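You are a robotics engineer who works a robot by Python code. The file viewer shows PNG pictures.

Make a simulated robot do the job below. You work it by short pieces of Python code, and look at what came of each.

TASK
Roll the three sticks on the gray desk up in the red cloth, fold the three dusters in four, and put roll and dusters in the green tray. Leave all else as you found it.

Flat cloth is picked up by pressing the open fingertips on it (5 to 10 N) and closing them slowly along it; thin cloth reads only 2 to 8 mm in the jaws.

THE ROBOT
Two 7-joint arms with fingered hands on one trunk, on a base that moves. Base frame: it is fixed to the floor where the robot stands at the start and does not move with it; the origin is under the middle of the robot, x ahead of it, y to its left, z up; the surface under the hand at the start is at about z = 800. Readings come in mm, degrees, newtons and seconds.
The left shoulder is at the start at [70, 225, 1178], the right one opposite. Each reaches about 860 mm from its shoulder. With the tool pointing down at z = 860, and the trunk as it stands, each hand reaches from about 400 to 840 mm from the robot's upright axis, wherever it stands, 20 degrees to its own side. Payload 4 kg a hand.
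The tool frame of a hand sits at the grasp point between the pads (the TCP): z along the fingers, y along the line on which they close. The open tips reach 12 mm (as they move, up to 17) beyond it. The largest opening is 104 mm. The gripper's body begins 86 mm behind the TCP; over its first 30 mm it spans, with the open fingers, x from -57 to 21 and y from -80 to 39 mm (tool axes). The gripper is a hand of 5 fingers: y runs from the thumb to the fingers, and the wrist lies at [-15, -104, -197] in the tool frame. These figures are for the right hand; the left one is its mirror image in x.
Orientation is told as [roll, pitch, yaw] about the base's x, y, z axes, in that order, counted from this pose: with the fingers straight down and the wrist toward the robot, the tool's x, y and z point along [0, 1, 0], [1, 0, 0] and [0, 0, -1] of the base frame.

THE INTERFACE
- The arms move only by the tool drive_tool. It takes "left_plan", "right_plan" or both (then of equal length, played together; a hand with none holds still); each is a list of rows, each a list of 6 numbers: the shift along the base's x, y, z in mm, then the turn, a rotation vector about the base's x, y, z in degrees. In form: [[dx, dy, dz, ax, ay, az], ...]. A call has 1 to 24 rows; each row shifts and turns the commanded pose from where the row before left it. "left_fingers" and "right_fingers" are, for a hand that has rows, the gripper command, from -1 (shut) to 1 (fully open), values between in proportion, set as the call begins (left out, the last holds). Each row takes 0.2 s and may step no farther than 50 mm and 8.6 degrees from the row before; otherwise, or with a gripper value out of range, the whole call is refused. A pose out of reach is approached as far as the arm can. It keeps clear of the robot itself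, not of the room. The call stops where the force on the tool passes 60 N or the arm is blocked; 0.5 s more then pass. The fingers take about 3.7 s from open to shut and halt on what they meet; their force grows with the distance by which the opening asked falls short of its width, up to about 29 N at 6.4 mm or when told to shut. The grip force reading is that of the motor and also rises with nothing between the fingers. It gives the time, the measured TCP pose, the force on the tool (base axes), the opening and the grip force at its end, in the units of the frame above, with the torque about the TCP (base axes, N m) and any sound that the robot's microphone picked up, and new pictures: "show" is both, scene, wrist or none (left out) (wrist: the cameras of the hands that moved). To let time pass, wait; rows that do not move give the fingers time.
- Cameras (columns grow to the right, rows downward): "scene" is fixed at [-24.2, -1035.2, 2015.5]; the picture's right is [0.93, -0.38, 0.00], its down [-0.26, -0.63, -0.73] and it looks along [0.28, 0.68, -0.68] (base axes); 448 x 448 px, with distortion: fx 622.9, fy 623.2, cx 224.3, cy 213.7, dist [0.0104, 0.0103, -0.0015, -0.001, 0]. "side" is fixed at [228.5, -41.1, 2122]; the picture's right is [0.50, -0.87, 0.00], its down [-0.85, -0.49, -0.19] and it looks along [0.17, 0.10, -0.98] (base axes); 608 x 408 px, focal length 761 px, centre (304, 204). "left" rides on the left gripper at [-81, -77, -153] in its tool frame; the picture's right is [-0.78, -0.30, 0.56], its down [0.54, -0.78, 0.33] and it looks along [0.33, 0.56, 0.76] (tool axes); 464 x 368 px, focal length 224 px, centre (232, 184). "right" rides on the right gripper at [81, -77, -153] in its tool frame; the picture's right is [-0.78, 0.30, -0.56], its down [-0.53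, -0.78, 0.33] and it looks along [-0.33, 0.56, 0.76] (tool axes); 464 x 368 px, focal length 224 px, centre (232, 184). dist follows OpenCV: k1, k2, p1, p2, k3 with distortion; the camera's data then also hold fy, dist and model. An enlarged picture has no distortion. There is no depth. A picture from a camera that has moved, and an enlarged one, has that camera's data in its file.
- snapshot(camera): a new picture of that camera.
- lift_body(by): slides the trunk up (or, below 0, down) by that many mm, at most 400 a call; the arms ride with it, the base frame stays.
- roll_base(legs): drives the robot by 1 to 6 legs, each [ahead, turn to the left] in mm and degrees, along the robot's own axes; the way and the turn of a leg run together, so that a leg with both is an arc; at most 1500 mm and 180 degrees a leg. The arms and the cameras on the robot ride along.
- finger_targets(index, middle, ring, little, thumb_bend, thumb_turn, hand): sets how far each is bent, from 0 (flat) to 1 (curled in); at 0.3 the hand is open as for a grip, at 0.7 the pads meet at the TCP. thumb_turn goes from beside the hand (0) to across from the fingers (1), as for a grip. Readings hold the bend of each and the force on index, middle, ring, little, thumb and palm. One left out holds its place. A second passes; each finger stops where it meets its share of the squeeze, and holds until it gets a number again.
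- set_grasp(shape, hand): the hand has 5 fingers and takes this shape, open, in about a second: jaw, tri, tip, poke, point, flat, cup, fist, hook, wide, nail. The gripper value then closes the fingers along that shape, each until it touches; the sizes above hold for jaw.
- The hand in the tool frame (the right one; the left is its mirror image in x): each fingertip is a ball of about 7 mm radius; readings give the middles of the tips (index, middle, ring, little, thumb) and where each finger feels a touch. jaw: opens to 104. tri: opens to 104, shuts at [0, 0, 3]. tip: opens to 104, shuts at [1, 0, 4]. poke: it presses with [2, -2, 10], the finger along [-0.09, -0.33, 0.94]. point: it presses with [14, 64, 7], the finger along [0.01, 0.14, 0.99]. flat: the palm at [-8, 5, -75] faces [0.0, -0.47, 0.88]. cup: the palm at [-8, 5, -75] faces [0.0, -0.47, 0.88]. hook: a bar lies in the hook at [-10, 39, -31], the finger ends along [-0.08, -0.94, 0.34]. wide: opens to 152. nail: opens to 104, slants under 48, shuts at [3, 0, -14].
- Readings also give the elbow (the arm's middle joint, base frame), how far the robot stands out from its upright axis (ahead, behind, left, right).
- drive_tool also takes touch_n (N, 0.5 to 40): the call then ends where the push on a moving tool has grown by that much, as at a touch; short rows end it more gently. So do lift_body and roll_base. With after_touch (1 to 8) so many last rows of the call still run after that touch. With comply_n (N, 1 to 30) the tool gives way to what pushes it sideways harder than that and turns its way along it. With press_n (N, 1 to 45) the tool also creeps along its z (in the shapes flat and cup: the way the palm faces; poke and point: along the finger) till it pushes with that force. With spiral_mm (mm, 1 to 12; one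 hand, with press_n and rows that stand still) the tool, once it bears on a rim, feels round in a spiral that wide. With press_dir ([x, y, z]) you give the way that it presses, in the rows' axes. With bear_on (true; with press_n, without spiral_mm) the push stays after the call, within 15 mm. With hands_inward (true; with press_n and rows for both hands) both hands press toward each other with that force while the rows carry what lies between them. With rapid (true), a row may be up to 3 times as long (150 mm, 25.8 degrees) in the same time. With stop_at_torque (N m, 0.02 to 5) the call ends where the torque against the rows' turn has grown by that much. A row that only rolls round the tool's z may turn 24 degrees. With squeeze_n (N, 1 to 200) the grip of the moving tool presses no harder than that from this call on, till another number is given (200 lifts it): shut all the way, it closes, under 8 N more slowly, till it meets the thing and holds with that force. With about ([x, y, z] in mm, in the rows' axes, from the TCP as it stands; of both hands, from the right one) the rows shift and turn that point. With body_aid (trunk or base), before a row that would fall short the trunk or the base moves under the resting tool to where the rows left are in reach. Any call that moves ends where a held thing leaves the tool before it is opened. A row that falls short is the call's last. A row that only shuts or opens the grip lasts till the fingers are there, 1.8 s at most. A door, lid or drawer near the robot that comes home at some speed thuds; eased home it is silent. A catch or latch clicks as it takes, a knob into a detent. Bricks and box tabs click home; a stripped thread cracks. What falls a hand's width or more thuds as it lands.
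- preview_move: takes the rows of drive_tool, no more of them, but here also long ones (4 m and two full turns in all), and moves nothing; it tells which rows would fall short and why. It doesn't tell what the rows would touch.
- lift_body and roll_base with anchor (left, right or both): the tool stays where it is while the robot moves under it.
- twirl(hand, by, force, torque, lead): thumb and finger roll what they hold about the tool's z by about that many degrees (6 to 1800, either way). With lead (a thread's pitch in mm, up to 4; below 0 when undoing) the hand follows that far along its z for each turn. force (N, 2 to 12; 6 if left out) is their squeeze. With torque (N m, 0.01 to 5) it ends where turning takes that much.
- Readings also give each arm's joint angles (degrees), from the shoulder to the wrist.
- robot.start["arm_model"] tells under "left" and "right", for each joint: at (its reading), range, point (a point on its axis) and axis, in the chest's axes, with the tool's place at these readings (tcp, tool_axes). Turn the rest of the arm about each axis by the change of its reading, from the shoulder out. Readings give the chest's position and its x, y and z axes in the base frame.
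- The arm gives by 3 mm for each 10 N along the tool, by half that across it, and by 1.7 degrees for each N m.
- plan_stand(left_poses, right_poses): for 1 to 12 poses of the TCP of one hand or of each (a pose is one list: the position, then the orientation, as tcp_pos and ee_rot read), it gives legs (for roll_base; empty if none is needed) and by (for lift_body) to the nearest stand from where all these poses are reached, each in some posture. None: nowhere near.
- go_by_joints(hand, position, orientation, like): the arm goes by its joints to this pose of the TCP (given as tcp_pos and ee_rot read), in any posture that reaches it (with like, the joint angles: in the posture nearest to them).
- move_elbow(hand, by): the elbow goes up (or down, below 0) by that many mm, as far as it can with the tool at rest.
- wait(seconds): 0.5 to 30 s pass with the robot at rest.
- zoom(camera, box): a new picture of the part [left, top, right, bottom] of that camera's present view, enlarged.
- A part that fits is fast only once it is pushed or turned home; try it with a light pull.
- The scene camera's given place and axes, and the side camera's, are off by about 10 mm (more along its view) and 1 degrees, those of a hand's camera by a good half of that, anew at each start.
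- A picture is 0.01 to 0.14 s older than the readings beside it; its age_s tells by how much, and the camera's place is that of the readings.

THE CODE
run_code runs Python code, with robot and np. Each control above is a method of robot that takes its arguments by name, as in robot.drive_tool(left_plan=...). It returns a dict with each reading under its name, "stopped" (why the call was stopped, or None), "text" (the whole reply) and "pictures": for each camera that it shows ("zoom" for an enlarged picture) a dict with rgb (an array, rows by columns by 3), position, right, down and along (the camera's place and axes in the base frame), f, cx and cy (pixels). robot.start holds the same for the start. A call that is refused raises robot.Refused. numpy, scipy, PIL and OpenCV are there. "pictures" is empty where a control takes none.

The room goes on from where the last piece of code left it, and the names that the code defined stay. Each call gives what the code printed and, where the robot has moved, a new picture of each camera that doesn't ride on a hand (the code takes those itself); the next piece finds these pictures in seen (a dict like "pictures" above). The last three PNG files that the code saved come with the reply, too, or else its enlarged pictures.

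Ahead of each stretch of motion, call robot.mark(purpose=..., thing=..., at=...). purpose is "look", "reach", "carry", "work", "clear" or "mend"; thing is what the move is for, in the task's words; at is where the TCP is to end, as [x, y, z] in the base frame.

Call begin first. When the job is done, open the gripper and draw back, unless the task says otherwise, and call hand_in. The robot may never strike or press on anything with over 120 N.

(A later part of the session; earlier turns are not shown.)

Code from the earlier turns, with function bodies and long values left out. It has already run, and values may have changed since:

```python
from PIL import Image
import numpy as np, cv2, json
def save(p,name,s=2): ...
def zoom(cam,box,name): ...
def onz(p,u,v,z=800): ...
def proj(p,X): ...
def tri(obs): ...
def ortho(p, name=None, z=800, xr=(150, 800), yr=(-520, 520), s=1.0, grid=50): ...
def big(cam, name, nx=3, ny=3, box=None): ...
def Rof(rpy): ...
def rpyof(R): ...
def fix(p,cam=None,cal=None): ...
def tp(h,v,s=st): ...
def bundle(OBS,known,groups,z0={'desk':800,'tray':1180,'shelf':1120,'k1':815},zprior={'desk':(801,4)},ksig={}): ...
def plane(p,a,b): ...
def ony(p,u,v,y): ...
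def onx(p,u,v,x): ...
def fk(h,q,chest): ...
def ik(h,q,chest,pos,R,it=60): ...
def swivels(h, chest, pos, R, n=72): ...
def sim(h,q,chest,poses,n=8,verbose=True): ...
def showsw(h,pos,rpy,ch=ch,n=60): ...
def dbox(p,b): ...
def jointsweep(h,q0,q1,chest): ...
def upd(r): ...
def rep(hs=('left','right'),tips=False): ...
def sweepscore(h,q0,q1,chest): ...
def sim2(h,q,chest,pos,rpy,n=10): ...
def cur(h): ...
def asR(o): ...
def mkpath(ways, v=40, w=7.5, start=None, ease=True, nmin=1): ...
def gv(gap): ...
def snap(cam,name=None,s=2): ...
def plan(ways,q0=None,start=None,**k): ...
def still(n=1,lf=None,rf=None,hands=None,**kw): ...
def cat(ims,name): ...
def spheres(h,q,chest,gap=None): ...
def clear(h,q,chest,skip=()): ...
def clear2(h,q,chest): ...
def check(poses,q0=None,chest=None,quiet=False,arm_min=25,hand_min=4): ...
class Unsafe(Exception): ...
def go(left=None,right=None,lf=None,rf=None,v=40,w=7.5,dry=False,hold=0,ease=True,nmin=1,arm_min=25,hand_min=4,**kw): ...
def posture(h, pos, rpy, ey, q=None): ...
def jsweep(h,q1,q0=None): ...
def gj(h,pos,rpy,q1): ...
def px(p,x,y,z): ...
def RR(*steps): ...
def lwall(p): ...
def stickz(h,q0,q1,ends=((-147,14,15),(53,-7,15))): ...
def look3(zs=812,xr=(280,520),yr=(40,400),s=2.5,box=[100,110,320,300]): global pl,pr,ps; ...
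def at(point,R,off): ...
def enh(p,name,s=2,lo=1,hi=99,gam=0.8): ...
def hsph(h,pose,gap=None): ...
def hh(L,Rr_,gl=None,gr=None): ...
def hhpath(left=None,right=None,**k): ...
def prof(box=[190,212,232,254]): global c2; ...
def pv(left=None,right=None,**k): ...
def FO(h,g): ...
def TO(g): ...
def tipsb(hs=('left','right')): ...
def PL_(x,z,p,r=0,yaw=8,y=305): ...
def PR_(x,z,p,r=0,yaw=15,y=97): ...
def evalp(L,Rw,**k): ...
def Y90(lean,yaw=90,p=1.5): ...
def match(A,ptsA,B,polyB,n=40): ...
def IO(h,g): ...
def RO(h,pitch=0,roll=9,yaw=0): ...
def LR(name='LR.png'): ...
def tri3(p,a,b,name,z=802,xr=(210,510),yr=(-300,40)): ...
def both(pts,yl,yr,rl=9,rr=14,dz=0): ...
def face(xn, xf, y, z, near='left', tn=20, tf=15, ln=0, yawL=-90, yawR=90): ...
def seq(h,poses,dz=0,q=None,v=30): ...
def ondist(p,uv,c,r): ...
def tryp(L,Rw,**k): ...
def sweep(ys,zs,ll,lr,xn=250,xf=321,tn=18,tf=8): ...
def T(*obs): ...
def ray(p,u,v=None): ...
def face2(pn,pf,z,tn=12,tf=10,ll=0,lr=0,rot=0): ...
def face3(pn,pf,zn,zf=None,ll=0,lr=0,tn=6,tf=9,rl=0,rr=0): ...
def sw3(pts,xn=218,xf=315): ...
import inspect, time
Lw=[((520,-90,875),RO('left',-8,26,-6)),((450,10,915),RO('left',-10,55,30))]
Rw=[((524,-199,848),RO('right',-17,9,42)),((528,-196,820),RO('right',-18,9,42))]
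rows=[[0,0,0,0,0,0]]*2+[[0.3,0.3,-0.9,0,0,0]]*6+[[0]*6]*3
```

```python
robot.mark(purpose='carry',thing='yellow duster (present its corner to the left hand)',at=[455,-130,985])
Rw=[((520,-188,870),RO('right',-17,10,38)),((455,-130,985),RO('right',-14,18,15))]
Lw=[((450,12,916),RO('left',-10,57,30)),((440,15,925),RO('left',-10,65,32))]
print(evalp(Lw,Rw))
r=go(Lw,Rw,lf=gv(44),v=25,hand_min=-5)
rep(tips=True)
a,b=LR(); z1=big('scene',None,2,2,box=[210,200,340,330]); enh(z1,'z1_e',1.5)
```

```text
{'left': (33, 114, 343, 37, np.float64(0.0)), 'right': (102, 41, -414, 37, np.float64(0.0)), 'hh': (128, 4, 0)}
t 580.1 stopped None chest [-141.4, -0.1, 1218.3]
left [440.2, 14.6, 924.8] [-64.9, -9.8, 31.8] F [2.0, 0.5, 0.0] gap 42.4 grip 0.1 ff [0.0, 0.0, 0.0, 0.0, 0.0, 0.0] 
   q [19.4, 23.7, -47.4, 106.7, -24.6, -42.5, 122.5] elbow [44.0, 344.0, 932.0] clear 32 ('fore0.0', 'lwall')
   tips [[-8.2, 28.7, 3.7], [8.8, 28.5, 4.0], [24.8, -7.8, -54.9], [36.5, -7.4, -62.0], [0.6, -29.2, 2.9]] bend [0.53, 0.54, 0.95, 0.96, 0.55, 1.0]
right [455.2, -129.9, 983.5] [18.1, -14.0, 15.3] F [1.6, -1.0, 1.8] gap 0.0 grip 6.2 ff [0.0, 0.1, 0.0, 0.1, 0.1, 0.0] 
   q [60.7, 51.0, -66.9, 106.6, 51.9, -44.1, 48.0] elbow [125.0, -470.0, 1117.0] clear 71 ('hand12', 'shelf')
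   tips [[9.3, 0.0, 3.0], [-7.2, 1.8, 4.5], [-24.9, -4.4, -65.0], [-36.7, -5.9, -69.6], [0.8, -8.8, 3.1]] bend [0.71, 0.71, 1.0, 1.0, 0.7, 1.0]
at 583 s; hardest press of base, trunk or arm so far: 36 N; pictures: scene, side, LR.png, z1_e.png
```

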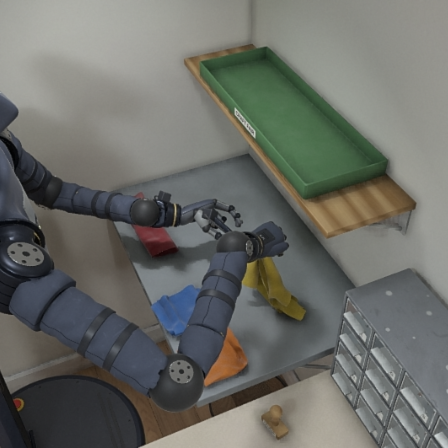

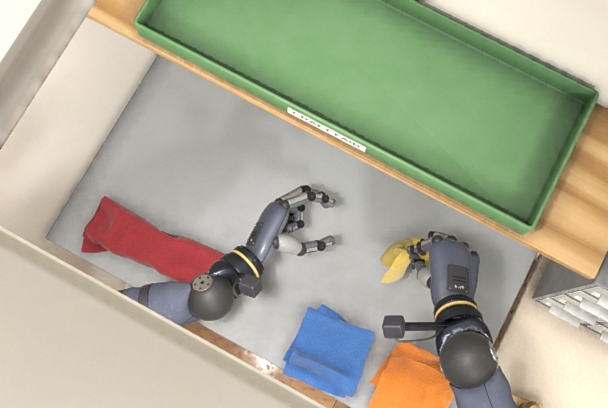

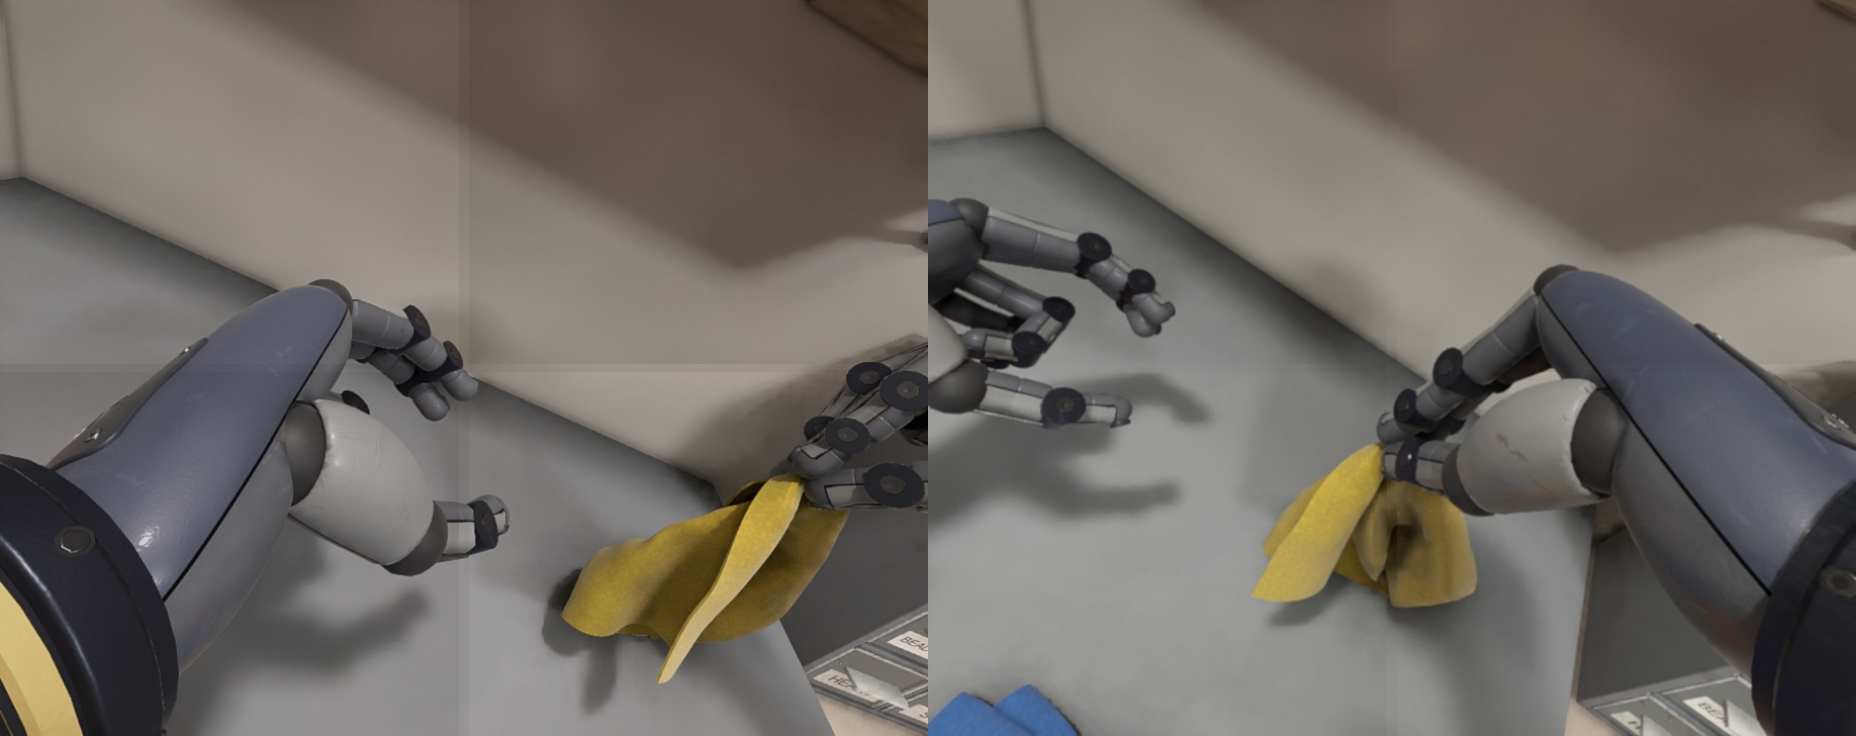

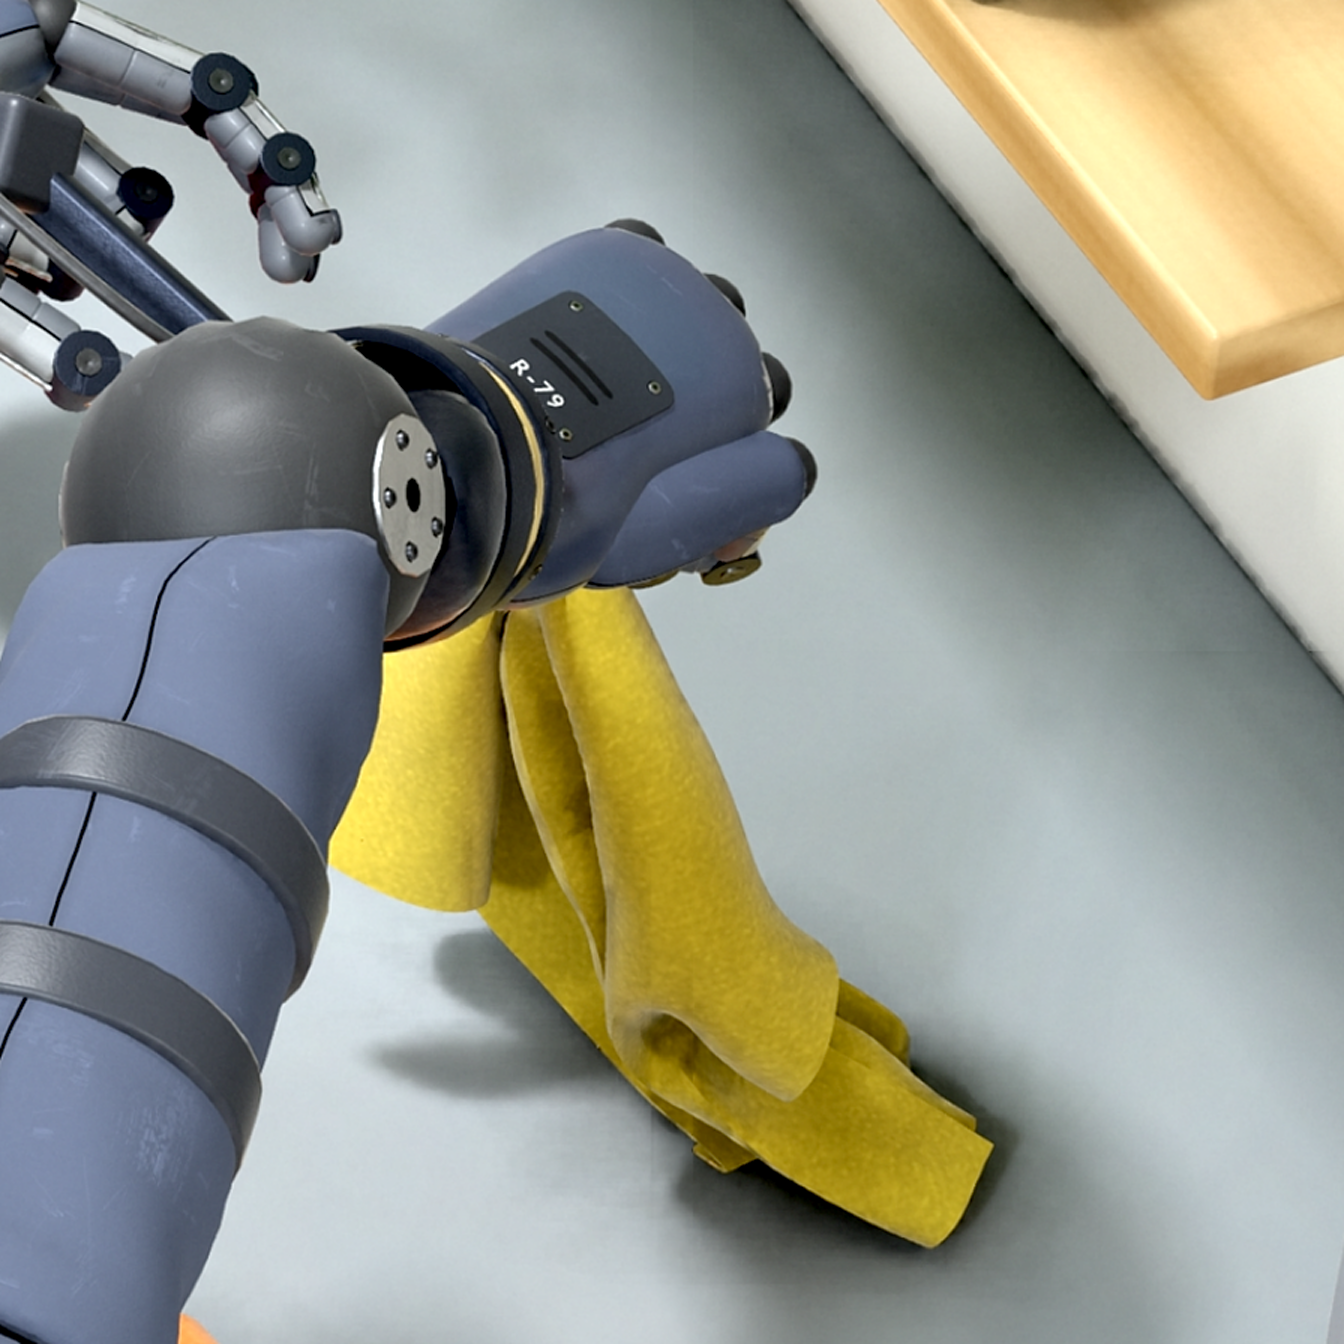

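```python
za=zoom('left',[290,220,440,360],'za'); za['cam']='left'; zb=zoom('right',[140,205,260,315],'zb'); zb['cam']='right'
z2=big('side',None,2,2,box=[365,220,445,295])
ia=np.asarray(Image.fromarray(np.asarray(za['rgb']).astype(np.uint8)).resize((928,736),Image.LANCZOS)); ib=np.asarray(Image.fromarray(np.asarray(zb['rgb']).astype(np.uint8)).resize((928,736),Image.LANCZOS))
Image.fromarray(np.hstack([ia,ib])).save('ab.png'); enh(z2,'z2_e',1)
print(T((a,(661,682)),(b,(1253-928,597))))
```

```text
za (368, 464, 3) 589.8 -117.6 -94.6
zb (368, 464, 3) 750.7 339.1 -70.3
(array([ 404.9, -108.7,  876.3]), [0.1, 0.1])
at 583 s; hardest press of base, trunk or arm so far: 36 N; pictures: zb.png, ab.png, z2_e.png
```

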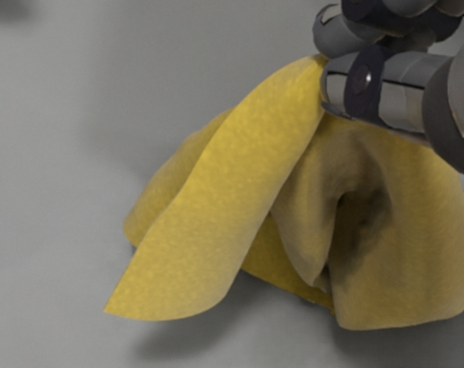

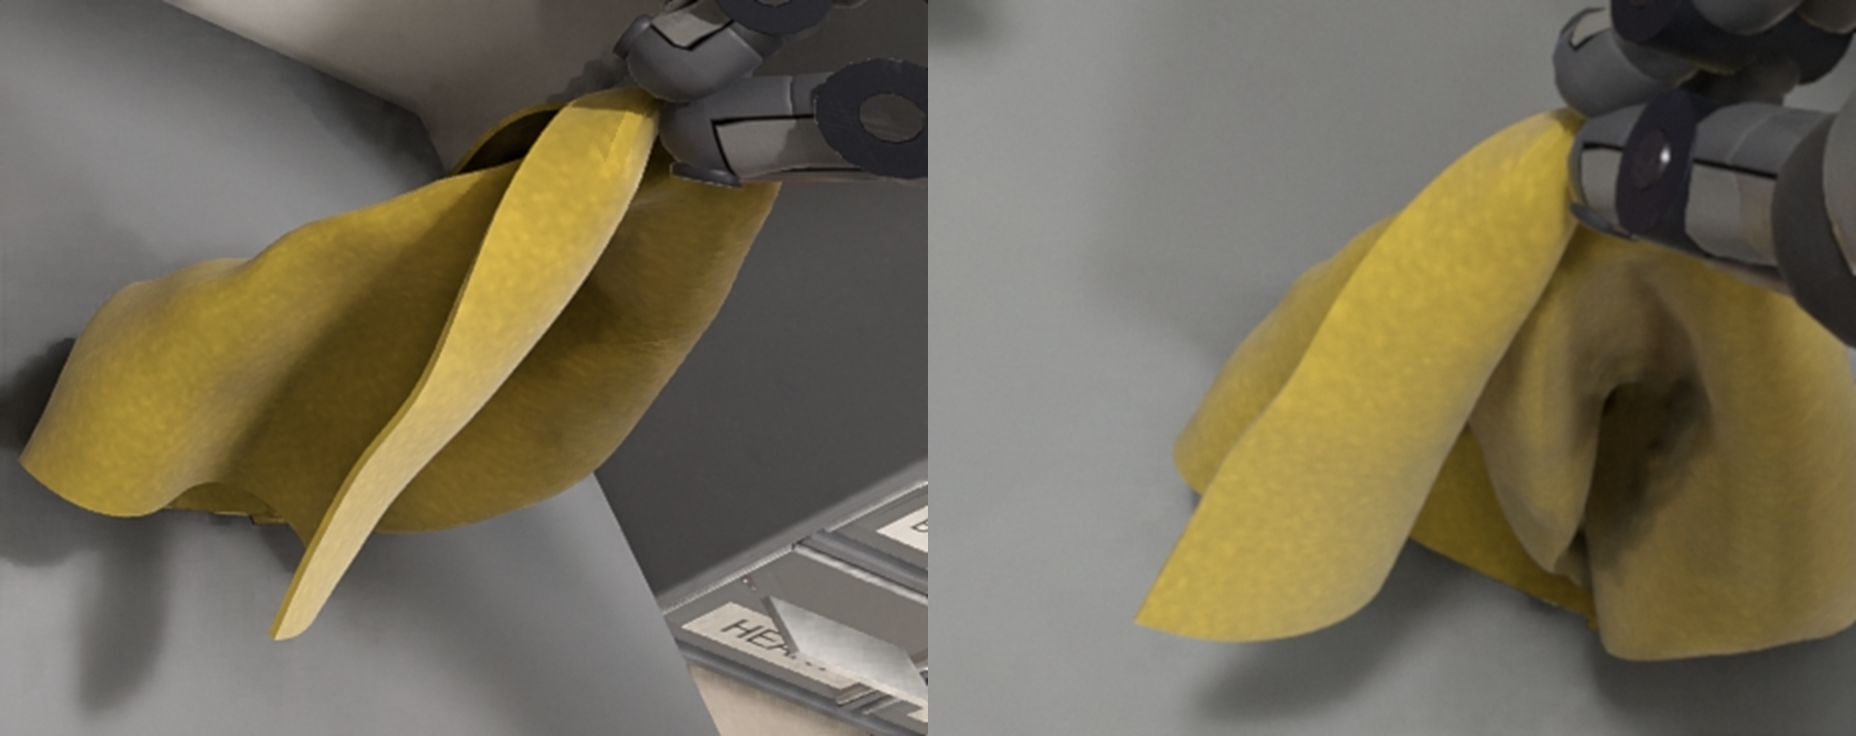

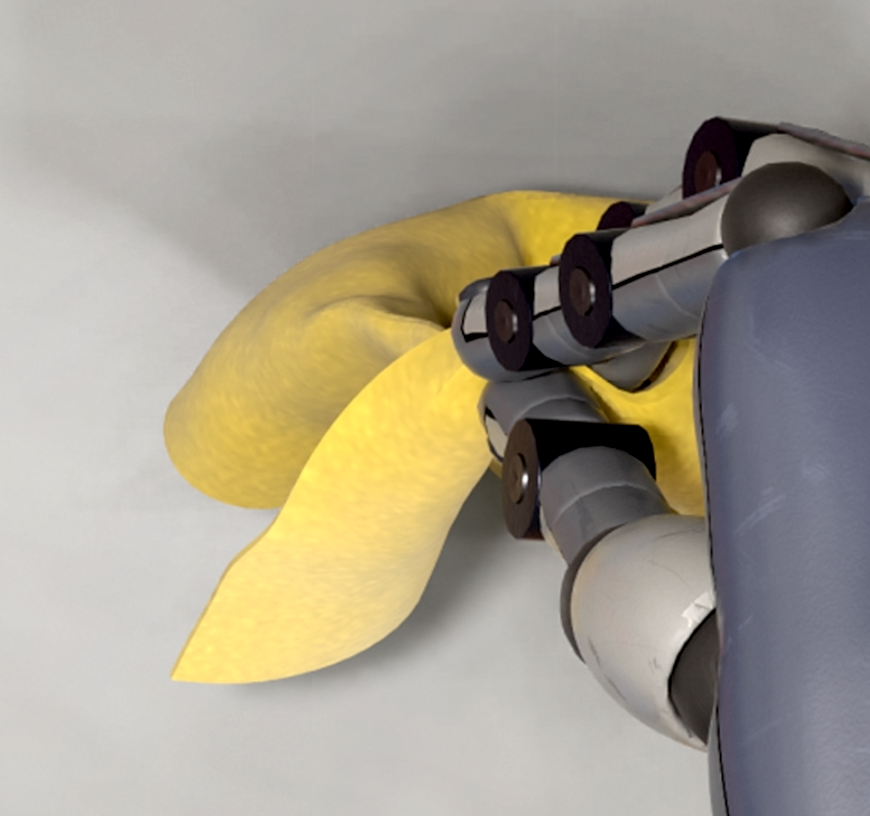

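```python
print(T((za,(273/2,638/2)),(zb,(104,311)),(z2,(172,680))))
A=fix(za);B=fix(zb);D=fix(z2)
eaB=np.array([(1136,622),(1170,560),(1205,495),(1250,430),(1285,385),(1330,305),(1390,222),(1460,155),(1530,115),(1570,107)]); eaB=(eaB-[928,0])/2
eaA=np.array([(273,634),(300,565),(335,495),(375,437),(415,385),(455,305),(485,232),(520,168)])/2
match(A,eaA,B,eaB)
ebD=np.array([(172,680),(220,683),(270,680),(320,668),(370,648),(410,615)])
ebB=(np.array([(1170,632),(1220,640),(1270,638),(1320,626),(1365,605)])-[928,0])/2
match(B,ebB,D,ebD)
```

```text
(array([ 404.9, -107.6,  875.4]), [0.3, 0.4, 0.2])
(np.float64(136.5), np.float64(317.0)) [104. 311.] [ 405.2 -107.7  875.5] [0.0, 0.0]
(np.float64(150.0), np.float64(282.5)) [121. 279.] [ 411.6 -106.9  886.3] [0.1, 0.1]
(np.float64(167.5), np.float64(247.5)) [140. 245.] [ 417.8 -106.3  898.7] [0.0, 0.0]
(np.float64(187.5), np.float64(218.5)) [159. 218.] [ 422.3 -106.8  910.2] [0.0, 0.0]
(np.float64(207.5), np.float64(192.5)) [178. 194.] [ 426.5 -107.7  920.7] [0.0, 0.0]
(np.float64(227.5), np.float64(152.5)) [200. 154.] [ 433.1 -107.1  934.1] [0.0, 0.0]
(np.float64(242.5), np.float64(116.0)) [226. 117.] [ 440.7 -107.6  944.5] [0.1, 0.1]
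(np.float64(260.0), np.float64(84.0)) [258.  85.] [ 448.4 -109.9  954. ] [0.0, 0.0]
(np.float64(121.0), np.float64(316.0)) [209. 682.] [ 407.4 -112.6  874.2] [0.0, 0.0]
(np.float64(146.0), np.float64(320.0)) [260. 681.] [ 411.8 -119.3  870.7] [0.0, 0.0]
(np.float64(171.0), np.float64(319.0)) [310. 670.] [ 417.3 -125.5  868. ] [0.0, 0.0]
(np.float64(196.0), np.float64(313.0)) [361. 652.] [ 424.  -131.   866.2] [0.0, 0.0]
(np.float64(218.5), np.float64(302.5)) [409. 616.] [ 433.5 -135.4  859. ] [0.0, 0.0]
at 583 s; hardest press of base, trunk or arm so far: 36 N; pictures: none, as the robot has not moved
```

```python
def frame(y,z):
    z=np.array(z,float); z/=np.linalg.norm(z); y=np.array(y,float); y-=z*(y@z); y/=np.linalg.norm(y); return np.stack([np.cross(y,z),y,z],1)
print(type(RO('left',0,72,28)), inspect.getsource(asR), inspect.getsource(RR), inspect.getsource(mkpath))
C=np.array([405,-107.6,875.4]); ea=np.array([.49,.05,.87]); eb=np.array([.45,-.85,-.3]); eb-=ea*(ea@eb)*0.5; eb/=np.linalg.norm(eb)
P=C+15*ea+15*eb; print(P)
for pi,ro,ya in [(0,72,28),(12,72,33),(20,74,35)]:
    Rm=asR(RO('left',pi,ro,ya)); zt=Rm[:,2]; print(Rm.T.round(2))
    Lw=[(P-zt*60,RO('left',pi,ro,ya)),(P-zt*3,RO('left',pi,ro,ya))]
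    print(evalp(Lw,[cur('right')]))
```

```text
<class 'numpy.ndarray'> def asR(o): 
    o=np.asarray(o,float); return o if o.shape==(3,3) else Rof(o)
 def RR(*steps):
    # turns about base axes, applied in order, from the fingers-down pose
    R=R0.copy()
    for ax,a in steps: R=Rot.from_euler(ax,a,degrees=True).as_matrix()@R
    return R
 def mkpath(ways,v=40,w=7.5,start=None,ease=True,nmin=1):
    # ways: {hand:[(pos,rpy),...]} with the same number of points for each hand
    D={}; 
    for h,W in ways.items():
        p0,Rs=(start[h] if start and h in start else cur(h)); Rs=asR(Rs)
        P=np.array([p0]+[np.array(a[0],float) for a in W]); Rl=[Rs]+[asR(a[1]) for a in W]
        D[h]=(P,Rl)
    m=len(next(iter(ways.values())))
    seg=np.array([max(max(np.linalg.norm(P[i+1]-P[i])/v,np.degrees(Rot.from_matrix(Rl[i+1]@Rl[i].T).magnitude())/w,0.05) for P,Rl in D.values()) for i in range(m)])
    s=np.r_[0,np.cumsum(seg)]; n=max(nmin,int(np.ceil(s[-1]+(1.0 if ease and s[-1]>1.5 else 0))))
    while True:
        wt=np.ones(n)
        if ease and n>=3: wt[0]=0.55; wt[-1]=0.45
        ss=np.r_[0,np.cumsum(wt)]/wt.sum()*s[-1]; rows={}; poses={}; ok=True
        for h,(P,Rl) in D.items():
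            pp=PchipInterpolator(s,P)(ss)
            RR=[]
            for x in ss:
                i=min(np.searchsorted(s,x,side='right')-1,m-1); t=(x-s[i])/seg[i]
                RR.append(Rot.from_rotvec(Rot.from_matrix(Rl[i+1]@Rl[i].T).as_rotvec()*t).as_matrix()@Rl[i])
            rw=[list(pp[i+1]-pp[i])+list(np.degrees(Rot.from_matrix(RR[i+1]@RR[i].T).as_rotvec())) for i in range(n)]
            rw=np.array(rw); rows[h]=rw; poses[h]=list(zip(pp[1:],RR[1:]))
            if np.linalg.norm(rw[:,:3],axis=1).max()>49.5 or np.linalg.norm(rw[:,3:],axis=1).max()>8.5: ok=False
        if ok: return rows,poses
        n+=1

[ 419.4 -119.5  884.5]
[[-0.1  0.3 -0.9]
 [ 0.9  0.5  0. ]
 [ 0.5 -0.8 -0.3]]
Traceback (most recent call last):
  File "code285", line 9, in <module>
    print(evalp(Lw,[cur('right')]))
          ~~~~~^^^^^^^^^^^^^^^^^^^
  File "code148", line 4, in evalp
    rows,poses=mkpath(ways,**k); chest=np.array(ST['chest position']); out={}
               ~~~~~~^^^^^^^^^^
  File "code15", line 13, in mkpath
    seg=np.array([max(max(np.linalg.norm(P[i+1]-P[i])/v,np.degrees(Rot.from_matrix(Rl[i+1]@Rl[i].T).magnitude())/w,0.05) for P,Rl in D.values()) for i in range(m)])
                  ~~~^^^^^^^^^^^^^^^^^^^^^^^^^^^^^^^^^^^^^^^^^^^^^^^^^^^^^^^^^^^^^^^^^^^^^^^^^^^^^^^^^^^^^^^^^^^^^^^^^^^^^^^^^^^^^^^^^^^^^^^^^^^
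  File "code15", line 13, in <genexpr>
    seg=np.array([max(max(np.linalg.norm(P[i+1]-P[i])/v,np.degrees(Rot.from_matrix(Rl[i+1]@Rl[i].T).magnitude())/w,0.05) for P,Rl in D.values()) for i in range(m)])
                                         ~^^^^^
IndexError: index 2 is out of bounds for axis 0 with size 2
at 583 s; hardest press of base, trunk or arm so far: 36 N; pictures: none, as the robot has not moved
```

```python
for pi,ro,ya in [(0,72,28),(12,72,33),(20,74,35)]:
    Rm=asR(RO('left',pi,ro,ya)); zt=Rm[:,2]
    Lw=[(P-zt*60,Rm),(P-zt*3,Rm)]
    print(pi,evalp(Lw,[cur('right')]*2))
    seq('left',Lw+[((415,-80,980),RO('left',-15,55,20)),((400,0,1080),RO('left',-45,30,5)),((395,50,1150),RO('left',-58,15,0))])
```

```text
0 {'left': (40, 58, 335, 28, np.float64(0.0)), 'right': (155, 71, -470, 37, np.float64(0.0)), 'hh': (77, 0, 4)}
   left [393. -69. 903.] q [ 14.  14. -50. 104. -29. -38. 129.] elb [ 17. 291. 907.] err 0.0 mg 37 arm 38 ('fore0.0', 'lwall') hand 76 ('hand8', 'desk')
   left [ 418. -117.  885.] q [ 17.   5. -50.  92. -34. -35. 131.] elb [ 35. 240. 906.] err 0.0 mg 28 arm 79 ('fore0.8', 'desk') hand 58 ('hand8', 'desk')
   left [415 -80 980] q [ 32.  17. -58. 110. -13. -57. 106.] elb [110. 303. 953.] err 0.0 mg 30 arm 74 ('fore0.0', 'lwall') hand 76 ('hand8', 'desk')
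   left [ 400    0 1080] q [ 44.  31. -62. 128. -17. -66.  84.] elb [ 138.  379. 1014.] err 0.0 mg 16 arm -3 ('fore0.0', 'lwall') hand 71 ('hand5', 'shelf')
   left [ 395   50 1150] q [ 49.  35. -62. 135. -22. -74.  75.] elb [ 147.  401. 1044.] err 0.0 mg 9 arm -25 ('fore0.0', 'lwall') hand 58 ('hand2', 'shelf')
12 {'left': (38, 52, 337, 26, np.float64(0.0)), 'right': (155, 71, -470, 37, np.float64(0.0)), 'hh': (83, 0, 4)}
   left [392. -70. 903.] q [ 14.  12. -48. 106. -21. -48. 130.] elb [ 18. 277. 904.] err 0.0 mg 35 arm 40 ('fore0.0', 'lwall') hand 69 ('hand8', 'desk')
   left [ 418. -117.  885.] q [ 17.   3. -49.  94. -25. -44. 132.] elb [ 38. 229. 906.] err 0.0 mg 26 arm 93 ('fore0.5', 'desk') hand 52 ('hand8', 'desk')
   left [415 -80 980] q [ 33.  17. -58. 110. -13. -57. 106.] elb [110. 303. 954.] err 0.0 mg 28 arm 73 ('fore0.0', 'lwall') hand 66 ('hand8', 'desk')
   left [ 400    0 1080] q [ 44.  31. -62. 128. -17. -66.  85.] elb [ 138.  379. 1015.] err 0.0 mg 16 arm -3 ('fore0.0', 'lwall') hand 71 ('hand5', 'shelf')
   left [ 395   50 1150] q [ 50.  35. -62. 135. -22. -74.  75.] elb [ 147.  402. 1045.] err 0.0 mg 9 arm -25 ('fore0.0', 'lwall') hand 58 ('hand2', 'shelf')
20 {'left': (34, 46, 341, 25, np.float64(0.0)), 'right': (155, 71, -470, 37, np.float64(0.0)), 'hh': (84, 4, 4)}
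   left [391. -69. 900.] q [ 12.  10. -46. 106. -17. -49. 133.] elb [ 12. 269. 902.] err 0.0 mg 33 arm 39 ('fore0.0', 'lwall') hand 60 ('hand8', 'desk')
   left [ 418. -117.  885.] q [ 16.   2. -47.  94. -21. -46. 135.] elb [ 34. 222. 905.] err 0.0 mg 25 arm 95 ('fore0.5', 'desk') hand 46 ('hand8', 'desk')
   left [415 -80 980] q [ 33.  17. -58. 110. -13. -57. 106.] elb [112. 304. 955.] err 0.0 mg 27 arm 72 ('fore0.0', 'lwall') hand 58 ('hand8', 'desk')
   left [ 400    0 1080] q [ 44.  31. -63. 128. -17. -66.  85.] elb [ 139.  380. 1016.] err 0.0 mg 16 arm -3 ('fore0.0', 'lwall') hand 71 ('hand5', 'shelf')
   left [ 395   50 1150] q [ 50.  36. -62. 135. -22. -74.  76.] elb [ 148.  402. 1046.] err 0.0 mg 9 arm -26 ('fore0.0', 'lwall') hand 58 ('hand2', 'shelf')
at 583 s; hardest press of base, trunk or arm so far: 36 N; pictures: none, as the robot has not moved
```

```python
robot.mark(purpose='reach',thing='yellow duster corner',at=[418,-117,885])
Rm=RO('left',10,72,32); zt=Rm[:,2]
Lw=[(P-zt*55,Rm),(P-zt*3,Rm)]
r=go(Lw,None,lf=gv(36),v=25)
rep(tips=True); tipsb(['left'])
a,b=LR()
```

```text
t 584.6 stopped None chest [-141.4, -0.0, 1218.4]
left [417.6, -116.9, 885.3] [-72.2, 10.1, 32.0] F [0.4, 1.5, -0.4] gap 34.6 grip 0.1 ff [0.0, 0.0, 0.1, 0.1, 0.0, 0.0] 
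   q [16.9, 3.8, -49.5, 93.5, -26.5, -42.5, 131.9] elbow [37.0, 232.0, 906.0] clear 144 ('upper', 'lwall')
   tips [[-7.8, 25.4, 3.9], [8.9, 25.5, 3.3], [25.5, -7.0, -55.4], [35.7, -9.1, -60.8], [-0.1, -24.5, 2.6]] bend [0.56, 0.57, 0.95, 0.96, 0.57, 1.0]
right [455.5, -129.9, 982.8] [18.2, -13.9, 14.9] F [1.1, -1.1, 2.6] gap 0.0 grip 6.8 ff [0.0, 0.1, 0.0, 0.0, 0.0, 0.1] 
   q [60.5, 50.9, -66.8, 106.6, 51.3, -44.4, 48.6] elbow [126.0, -470.0, 1116.0] clear 71 ('hand12', 'shelf')
   tips [[7.8, -0.3, 4.0], [-8.8, 1.4, 5.5], [-24.9, -4.4, -65.0], [-36.7, -5.9, -69.6], [-0.4, -8.9, 4.1]] bend [0.71, 0.71, 1.0, 1.0, 0.7, 1.0]
left [[443.0, -108.2, 887.0], [437.7, -104.8, 871.5], [378.6, -69.9, 879.3], [371.3, -64.7, 871.7], [398.4, -131.9, 888.9]]
at 585 s; hardest press of base, trunk or arm so far: 36 N; pictures: scene, side, LR.png
```

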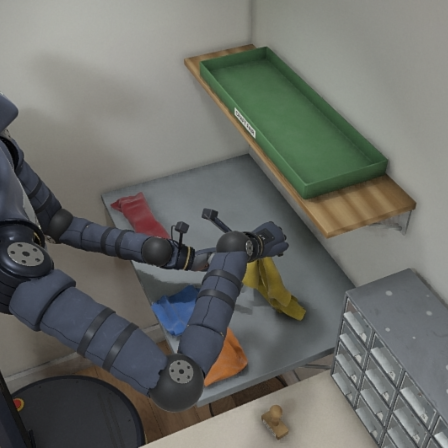

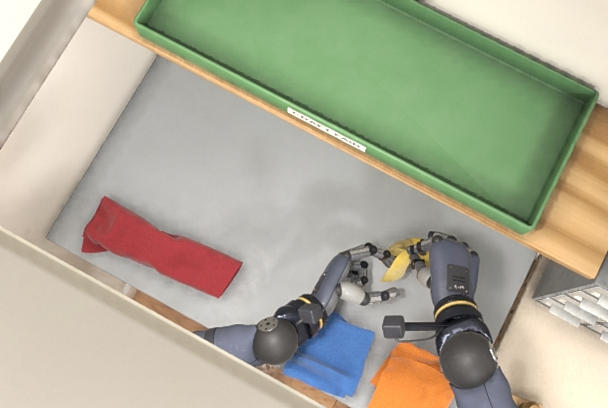

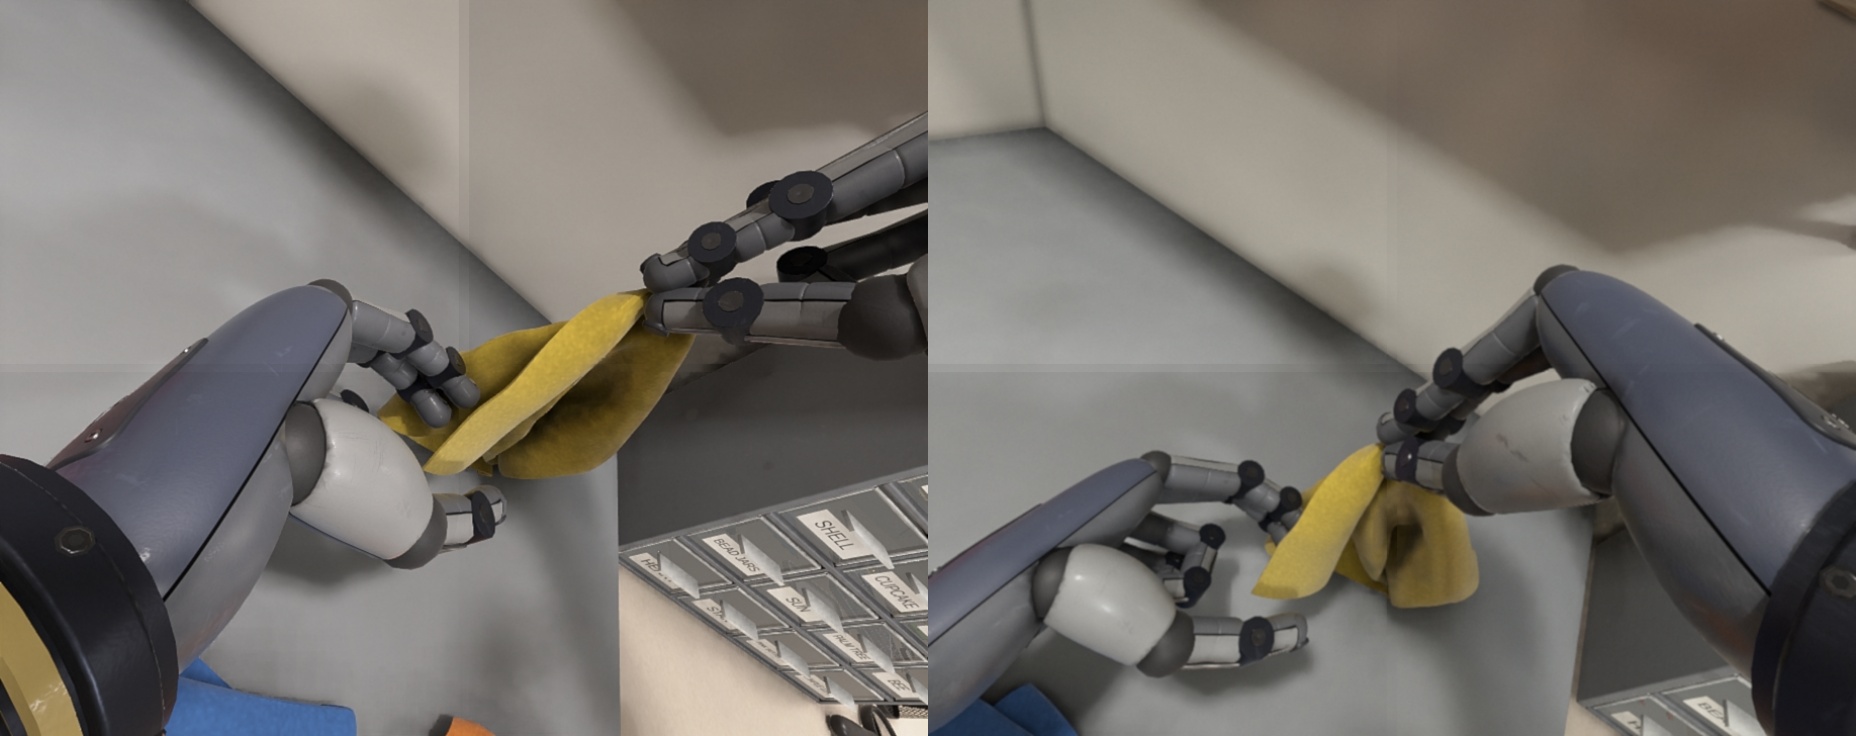

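```python
r=still(8,lf=-1,squeeze_n=14)
rep(['left'],tips=True)
a,b=LR()
```

```text
{'left_mean force': [0.42, 1.56, -0.35], 'right_mean force': [1.15, -1.13, 2.48], 'hardest press of base, trunk or arm so far': '36 N', 'stops so far': 2}
t 588.1 stopped None chest [-141.4, -0.1, 1218.4]
left [418.0, -117.1, 885.2] [-72.2, 10.1, 32.0] F [0.5, 1.7, -0.2] gap 0.0 grip 14.2 ff [0.0, 0.0, 0.0, 0.1, 0.0, 0.0] 
   q [17.0, 3.8, -49.4, 93.4, -26.5, -42.5, 131.8] elbow [37.0, 231.0, 906.0] clear 144 ('upper', 'lwall')
   tips [[-8.7, 7.4, 4.2], [9.7, 2.2, 2.2], [25.4, -4.6, -64.3], [36.6, -5.7, -70.2], [-2.3, -2.4, 3.9]] bend [0.67, 0.71, 1.0, 1.0, 0.7, 1.0]
at 588 s; hardest press of base, trunk or arm so far: 36 N; pictures: scene, side, LR.png
```

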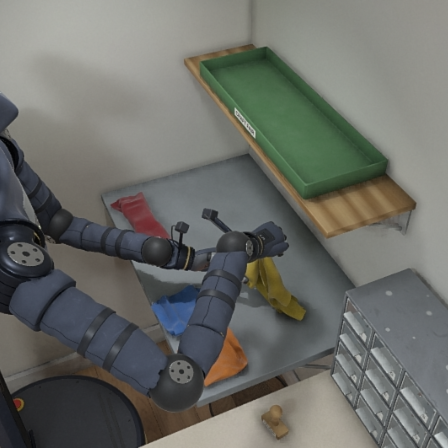

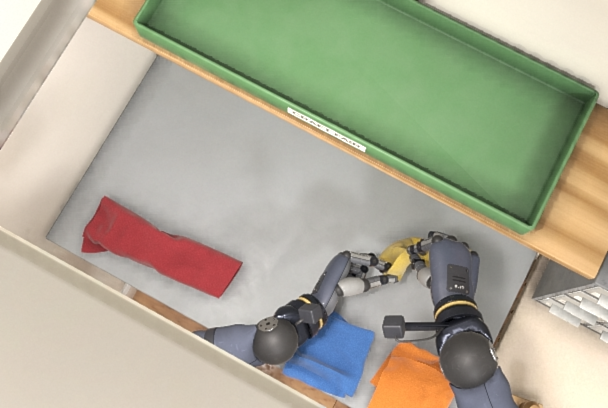

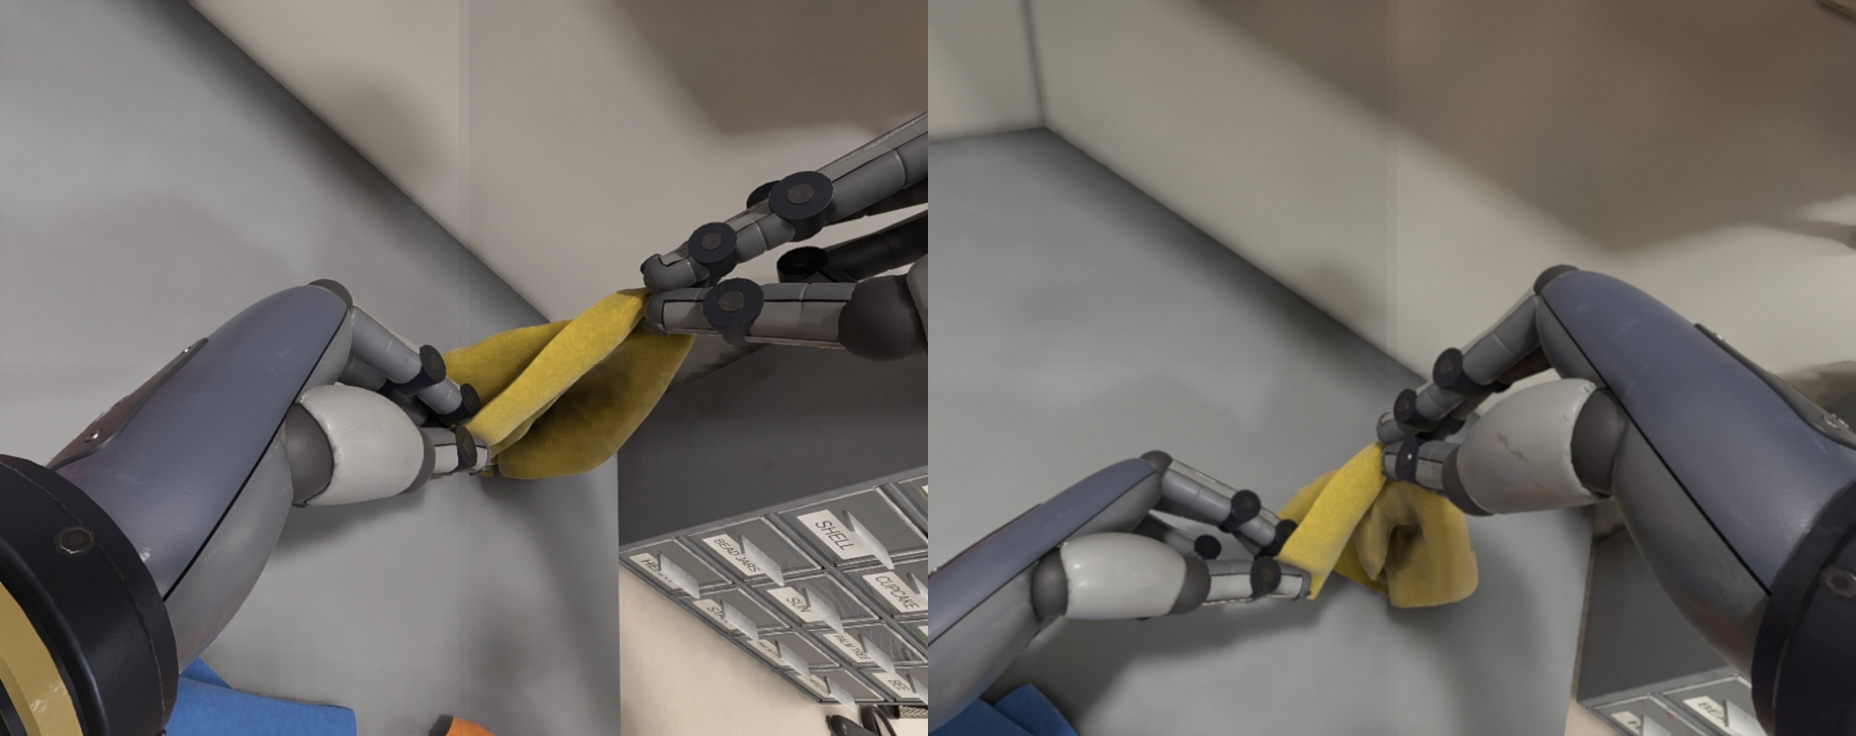

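```python
for (x,y,z) in [(410,-20,1140),(410,20,1140),(420,0,1120)]:
  for (pi,ro,ya) in [(-58,15,0),(-58,15,20),(-58,30,20),(-45,20,20),(-65,30,30),(-70,10,10),(-70,30,0)]:
    mid=((418,-100,960),RO('left',-20,60,28)); mid2=(((x+418)/2,(y-100)/2,(z+960)/2),RO('left',(pi-20)/2-6,(ro+60)/2,(ya+28)/2))
    print((x,y,z),(pi,ro,ya),evalp([mid,mid2,((x,y,z),RO('left',pi,ro,ya))],None))
```

```text
(410, -20, 1140) (-58, 15, 0) {'left': (56, 60, 321, 19, np.float64(0.0))}
(410, -20, 1140) (-58, 15, 20) {'left': (95, 63, 260, 23, np.float64(0.0))}
(410, -20, 1140) (-58, 30, 20) {'left': (93, 63, 283, 21, np.float64(0.0))}
(410, -20, 1140) (-45, 20, 20) {'left': (94, 63, 262, 17, np.float64(0.0))}
(410, -20, 1140) (-65, 30, 30) {'left': (95, 64, 264, 27, np.float64(0.0))}
(410, -20, 1140) (-70, 10, 10) {'left': (95, 64, 277, 27, np.float64(0.0))}
(410, -20, 1140) (-70, 30, 0) {'left': (4, 55, 372, 21, np.float64(0.0))}
(410, 20, 1140) (-58, 15, 0) {'left': (14, 60, 362, 14, np.float64(0.0))}
(410, 20, 1140) (-58, 15, 20) {'left': (95, 63, 278, 22, np.float64(0.0))}
(410, 20, 1140) (-58, 30, 20) {'left': (52, 63, 324, 17, np.float64(0.0))}
(410, 20, 1140) (-45, 20, 20) {'left': (94, 63, 281, 18, np.float64(0.0))}
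(410, 20, 1140) (-65, 30, 30) {'left': (88, 64, 289, 22, np.float64(0.0))}
(410, 20, 1140) (-70, 10, 10) {'left': (66, 64, 311, 21, np.float64(0.0))}
(410, 20, 1140) (-70, 30, 0) {'left': (-32, 55, 408, 19, np.float64(0.0))}
(420, 0, 1120) (-58, 15, 0) {'left': (31, 62, 345, 19, np.float64(0.0))}
(420, 0, 1120) (-58, 15, 20) {'left': (95, 63, 270, 26, np.float64(0.0))}
(420, 0, 1120) (-58, 30, 20) {'left': (68, 64, 308, 22, np.float64(0.0))}
(420, 0, 1120) (-45, 20, 20) {'left': (94, 61, 273, 21, np.float64(0.0))}
(420, 0, 1120) (-65, 30, 30) {'left': (95, 64, 274, 27, np.float64(0.0))}
(420, 0, 1120) (-70, 10, 10) {'left': (82, 64, 294, 27, np.float64(0.0))}
(420, 0, 1120) (-70, 30, 0) {'left': (-12, 58, 388, 23, np.float64(0.0))}
at 588 s; hardest press of base, trunk or arm so far: 36 N; pictures: none, as the robot has not moved
```

```python
robot.mark(purpose='carry',thing='yellow duster (lift by its corner)',at=[405,20,1145])
Lw=[((417,-114,895),RO('left',7,71,32)),((416,-85,960),RO('left',-18,60,28)),((411,-30,1060),RO('left',-44,37,22)),((405,20,1145),RO('left',-60,15,15))]
Rw=[((456,-138,990),RO('right',-14,20,13)),((445,-190,1005),RO('right',-12,32,2)),((420,-205,990),RO('right',-8,48,-12)),((395,-175,965),RO('right',-4,62,-25))]
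print(evalp(Lw,Rw))
r=still(2,rf=gv(44))
r=go(Lw,Rw,v=30)
rep(tips=True)
a,b=LR(); z1=big('scene',None,2,2,box=[170,150,310,310]); enh(z1,'z1_e',1.5)
```

```text
{'left': (78, 67, 298, 18, np.float64(0.0)), 'right': (158, 65, -476, 23, np.float64(0.0)), 'hh': (76, 0, 4)}
{'left_mean force': [0.46, 1.66, -0.29], 'right_mean force': [1.18, -1.12, 2.55], 'hardest press of base, trunk or arm so far': '36 N', 'stops so far': 2}
t 592.9 stopped None chest [-141.4, -0.0, 1218.5]
left [405.1, 20.1, 1146.0] [-14.7, -60.0, 14.8] F [0.4, -0.4, -1.0] gap 0.0 grip 13.5 ff [0.0, 0.0, 0.0, 0.0, 0.1, 0.1] 
   q [44.6, 15.7, -62.4, 125.7, -41.1, -87.9, 65.6] elbow [162.0, 297.0, 995.0] clear 67 ('hand0', 'shelf')
   tips [[-10.7, 5.3, 4.7], [8.6, 0.5, 3.0], [24.4, -4.8, -66.4], [36.7, -4.7, -70.3], [-1.0, -3.5, 4.3]] bend [0.67, 0.72, 1.0, 1.0, 0.7, 1.0]
right [395.2, -175.3, 965.1] [61.9, -4.3, -24.8] F [0.3, -0.5, 4.6] gap 43.4 grip 0.1 ff [0.1, 0.0, 0.0, 0.0, 0.1, 0.1] 
   q [12.5, 57.5, -34.1, 121.2, 10.5, -29.1, 114.9] elbow [-15.0, -497.0, 1040.0] clear 146 ('hand8', 'cab')
   tips [[9.3, 29.0, 3.6], [-9.5, 29.3, 3.5], [-25.1, -6.8, -54.7], [-35.5, -8.1, -61.4], [0.0, -29.8, 3.3]] bend [0.53, 0.53, 0.95, 0.96, 0.54, 1.0]
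at 598 s; hardest press of base, trunk or arm so far: 36 N; pictures: scene, side, LR.png, z1_e.png
```

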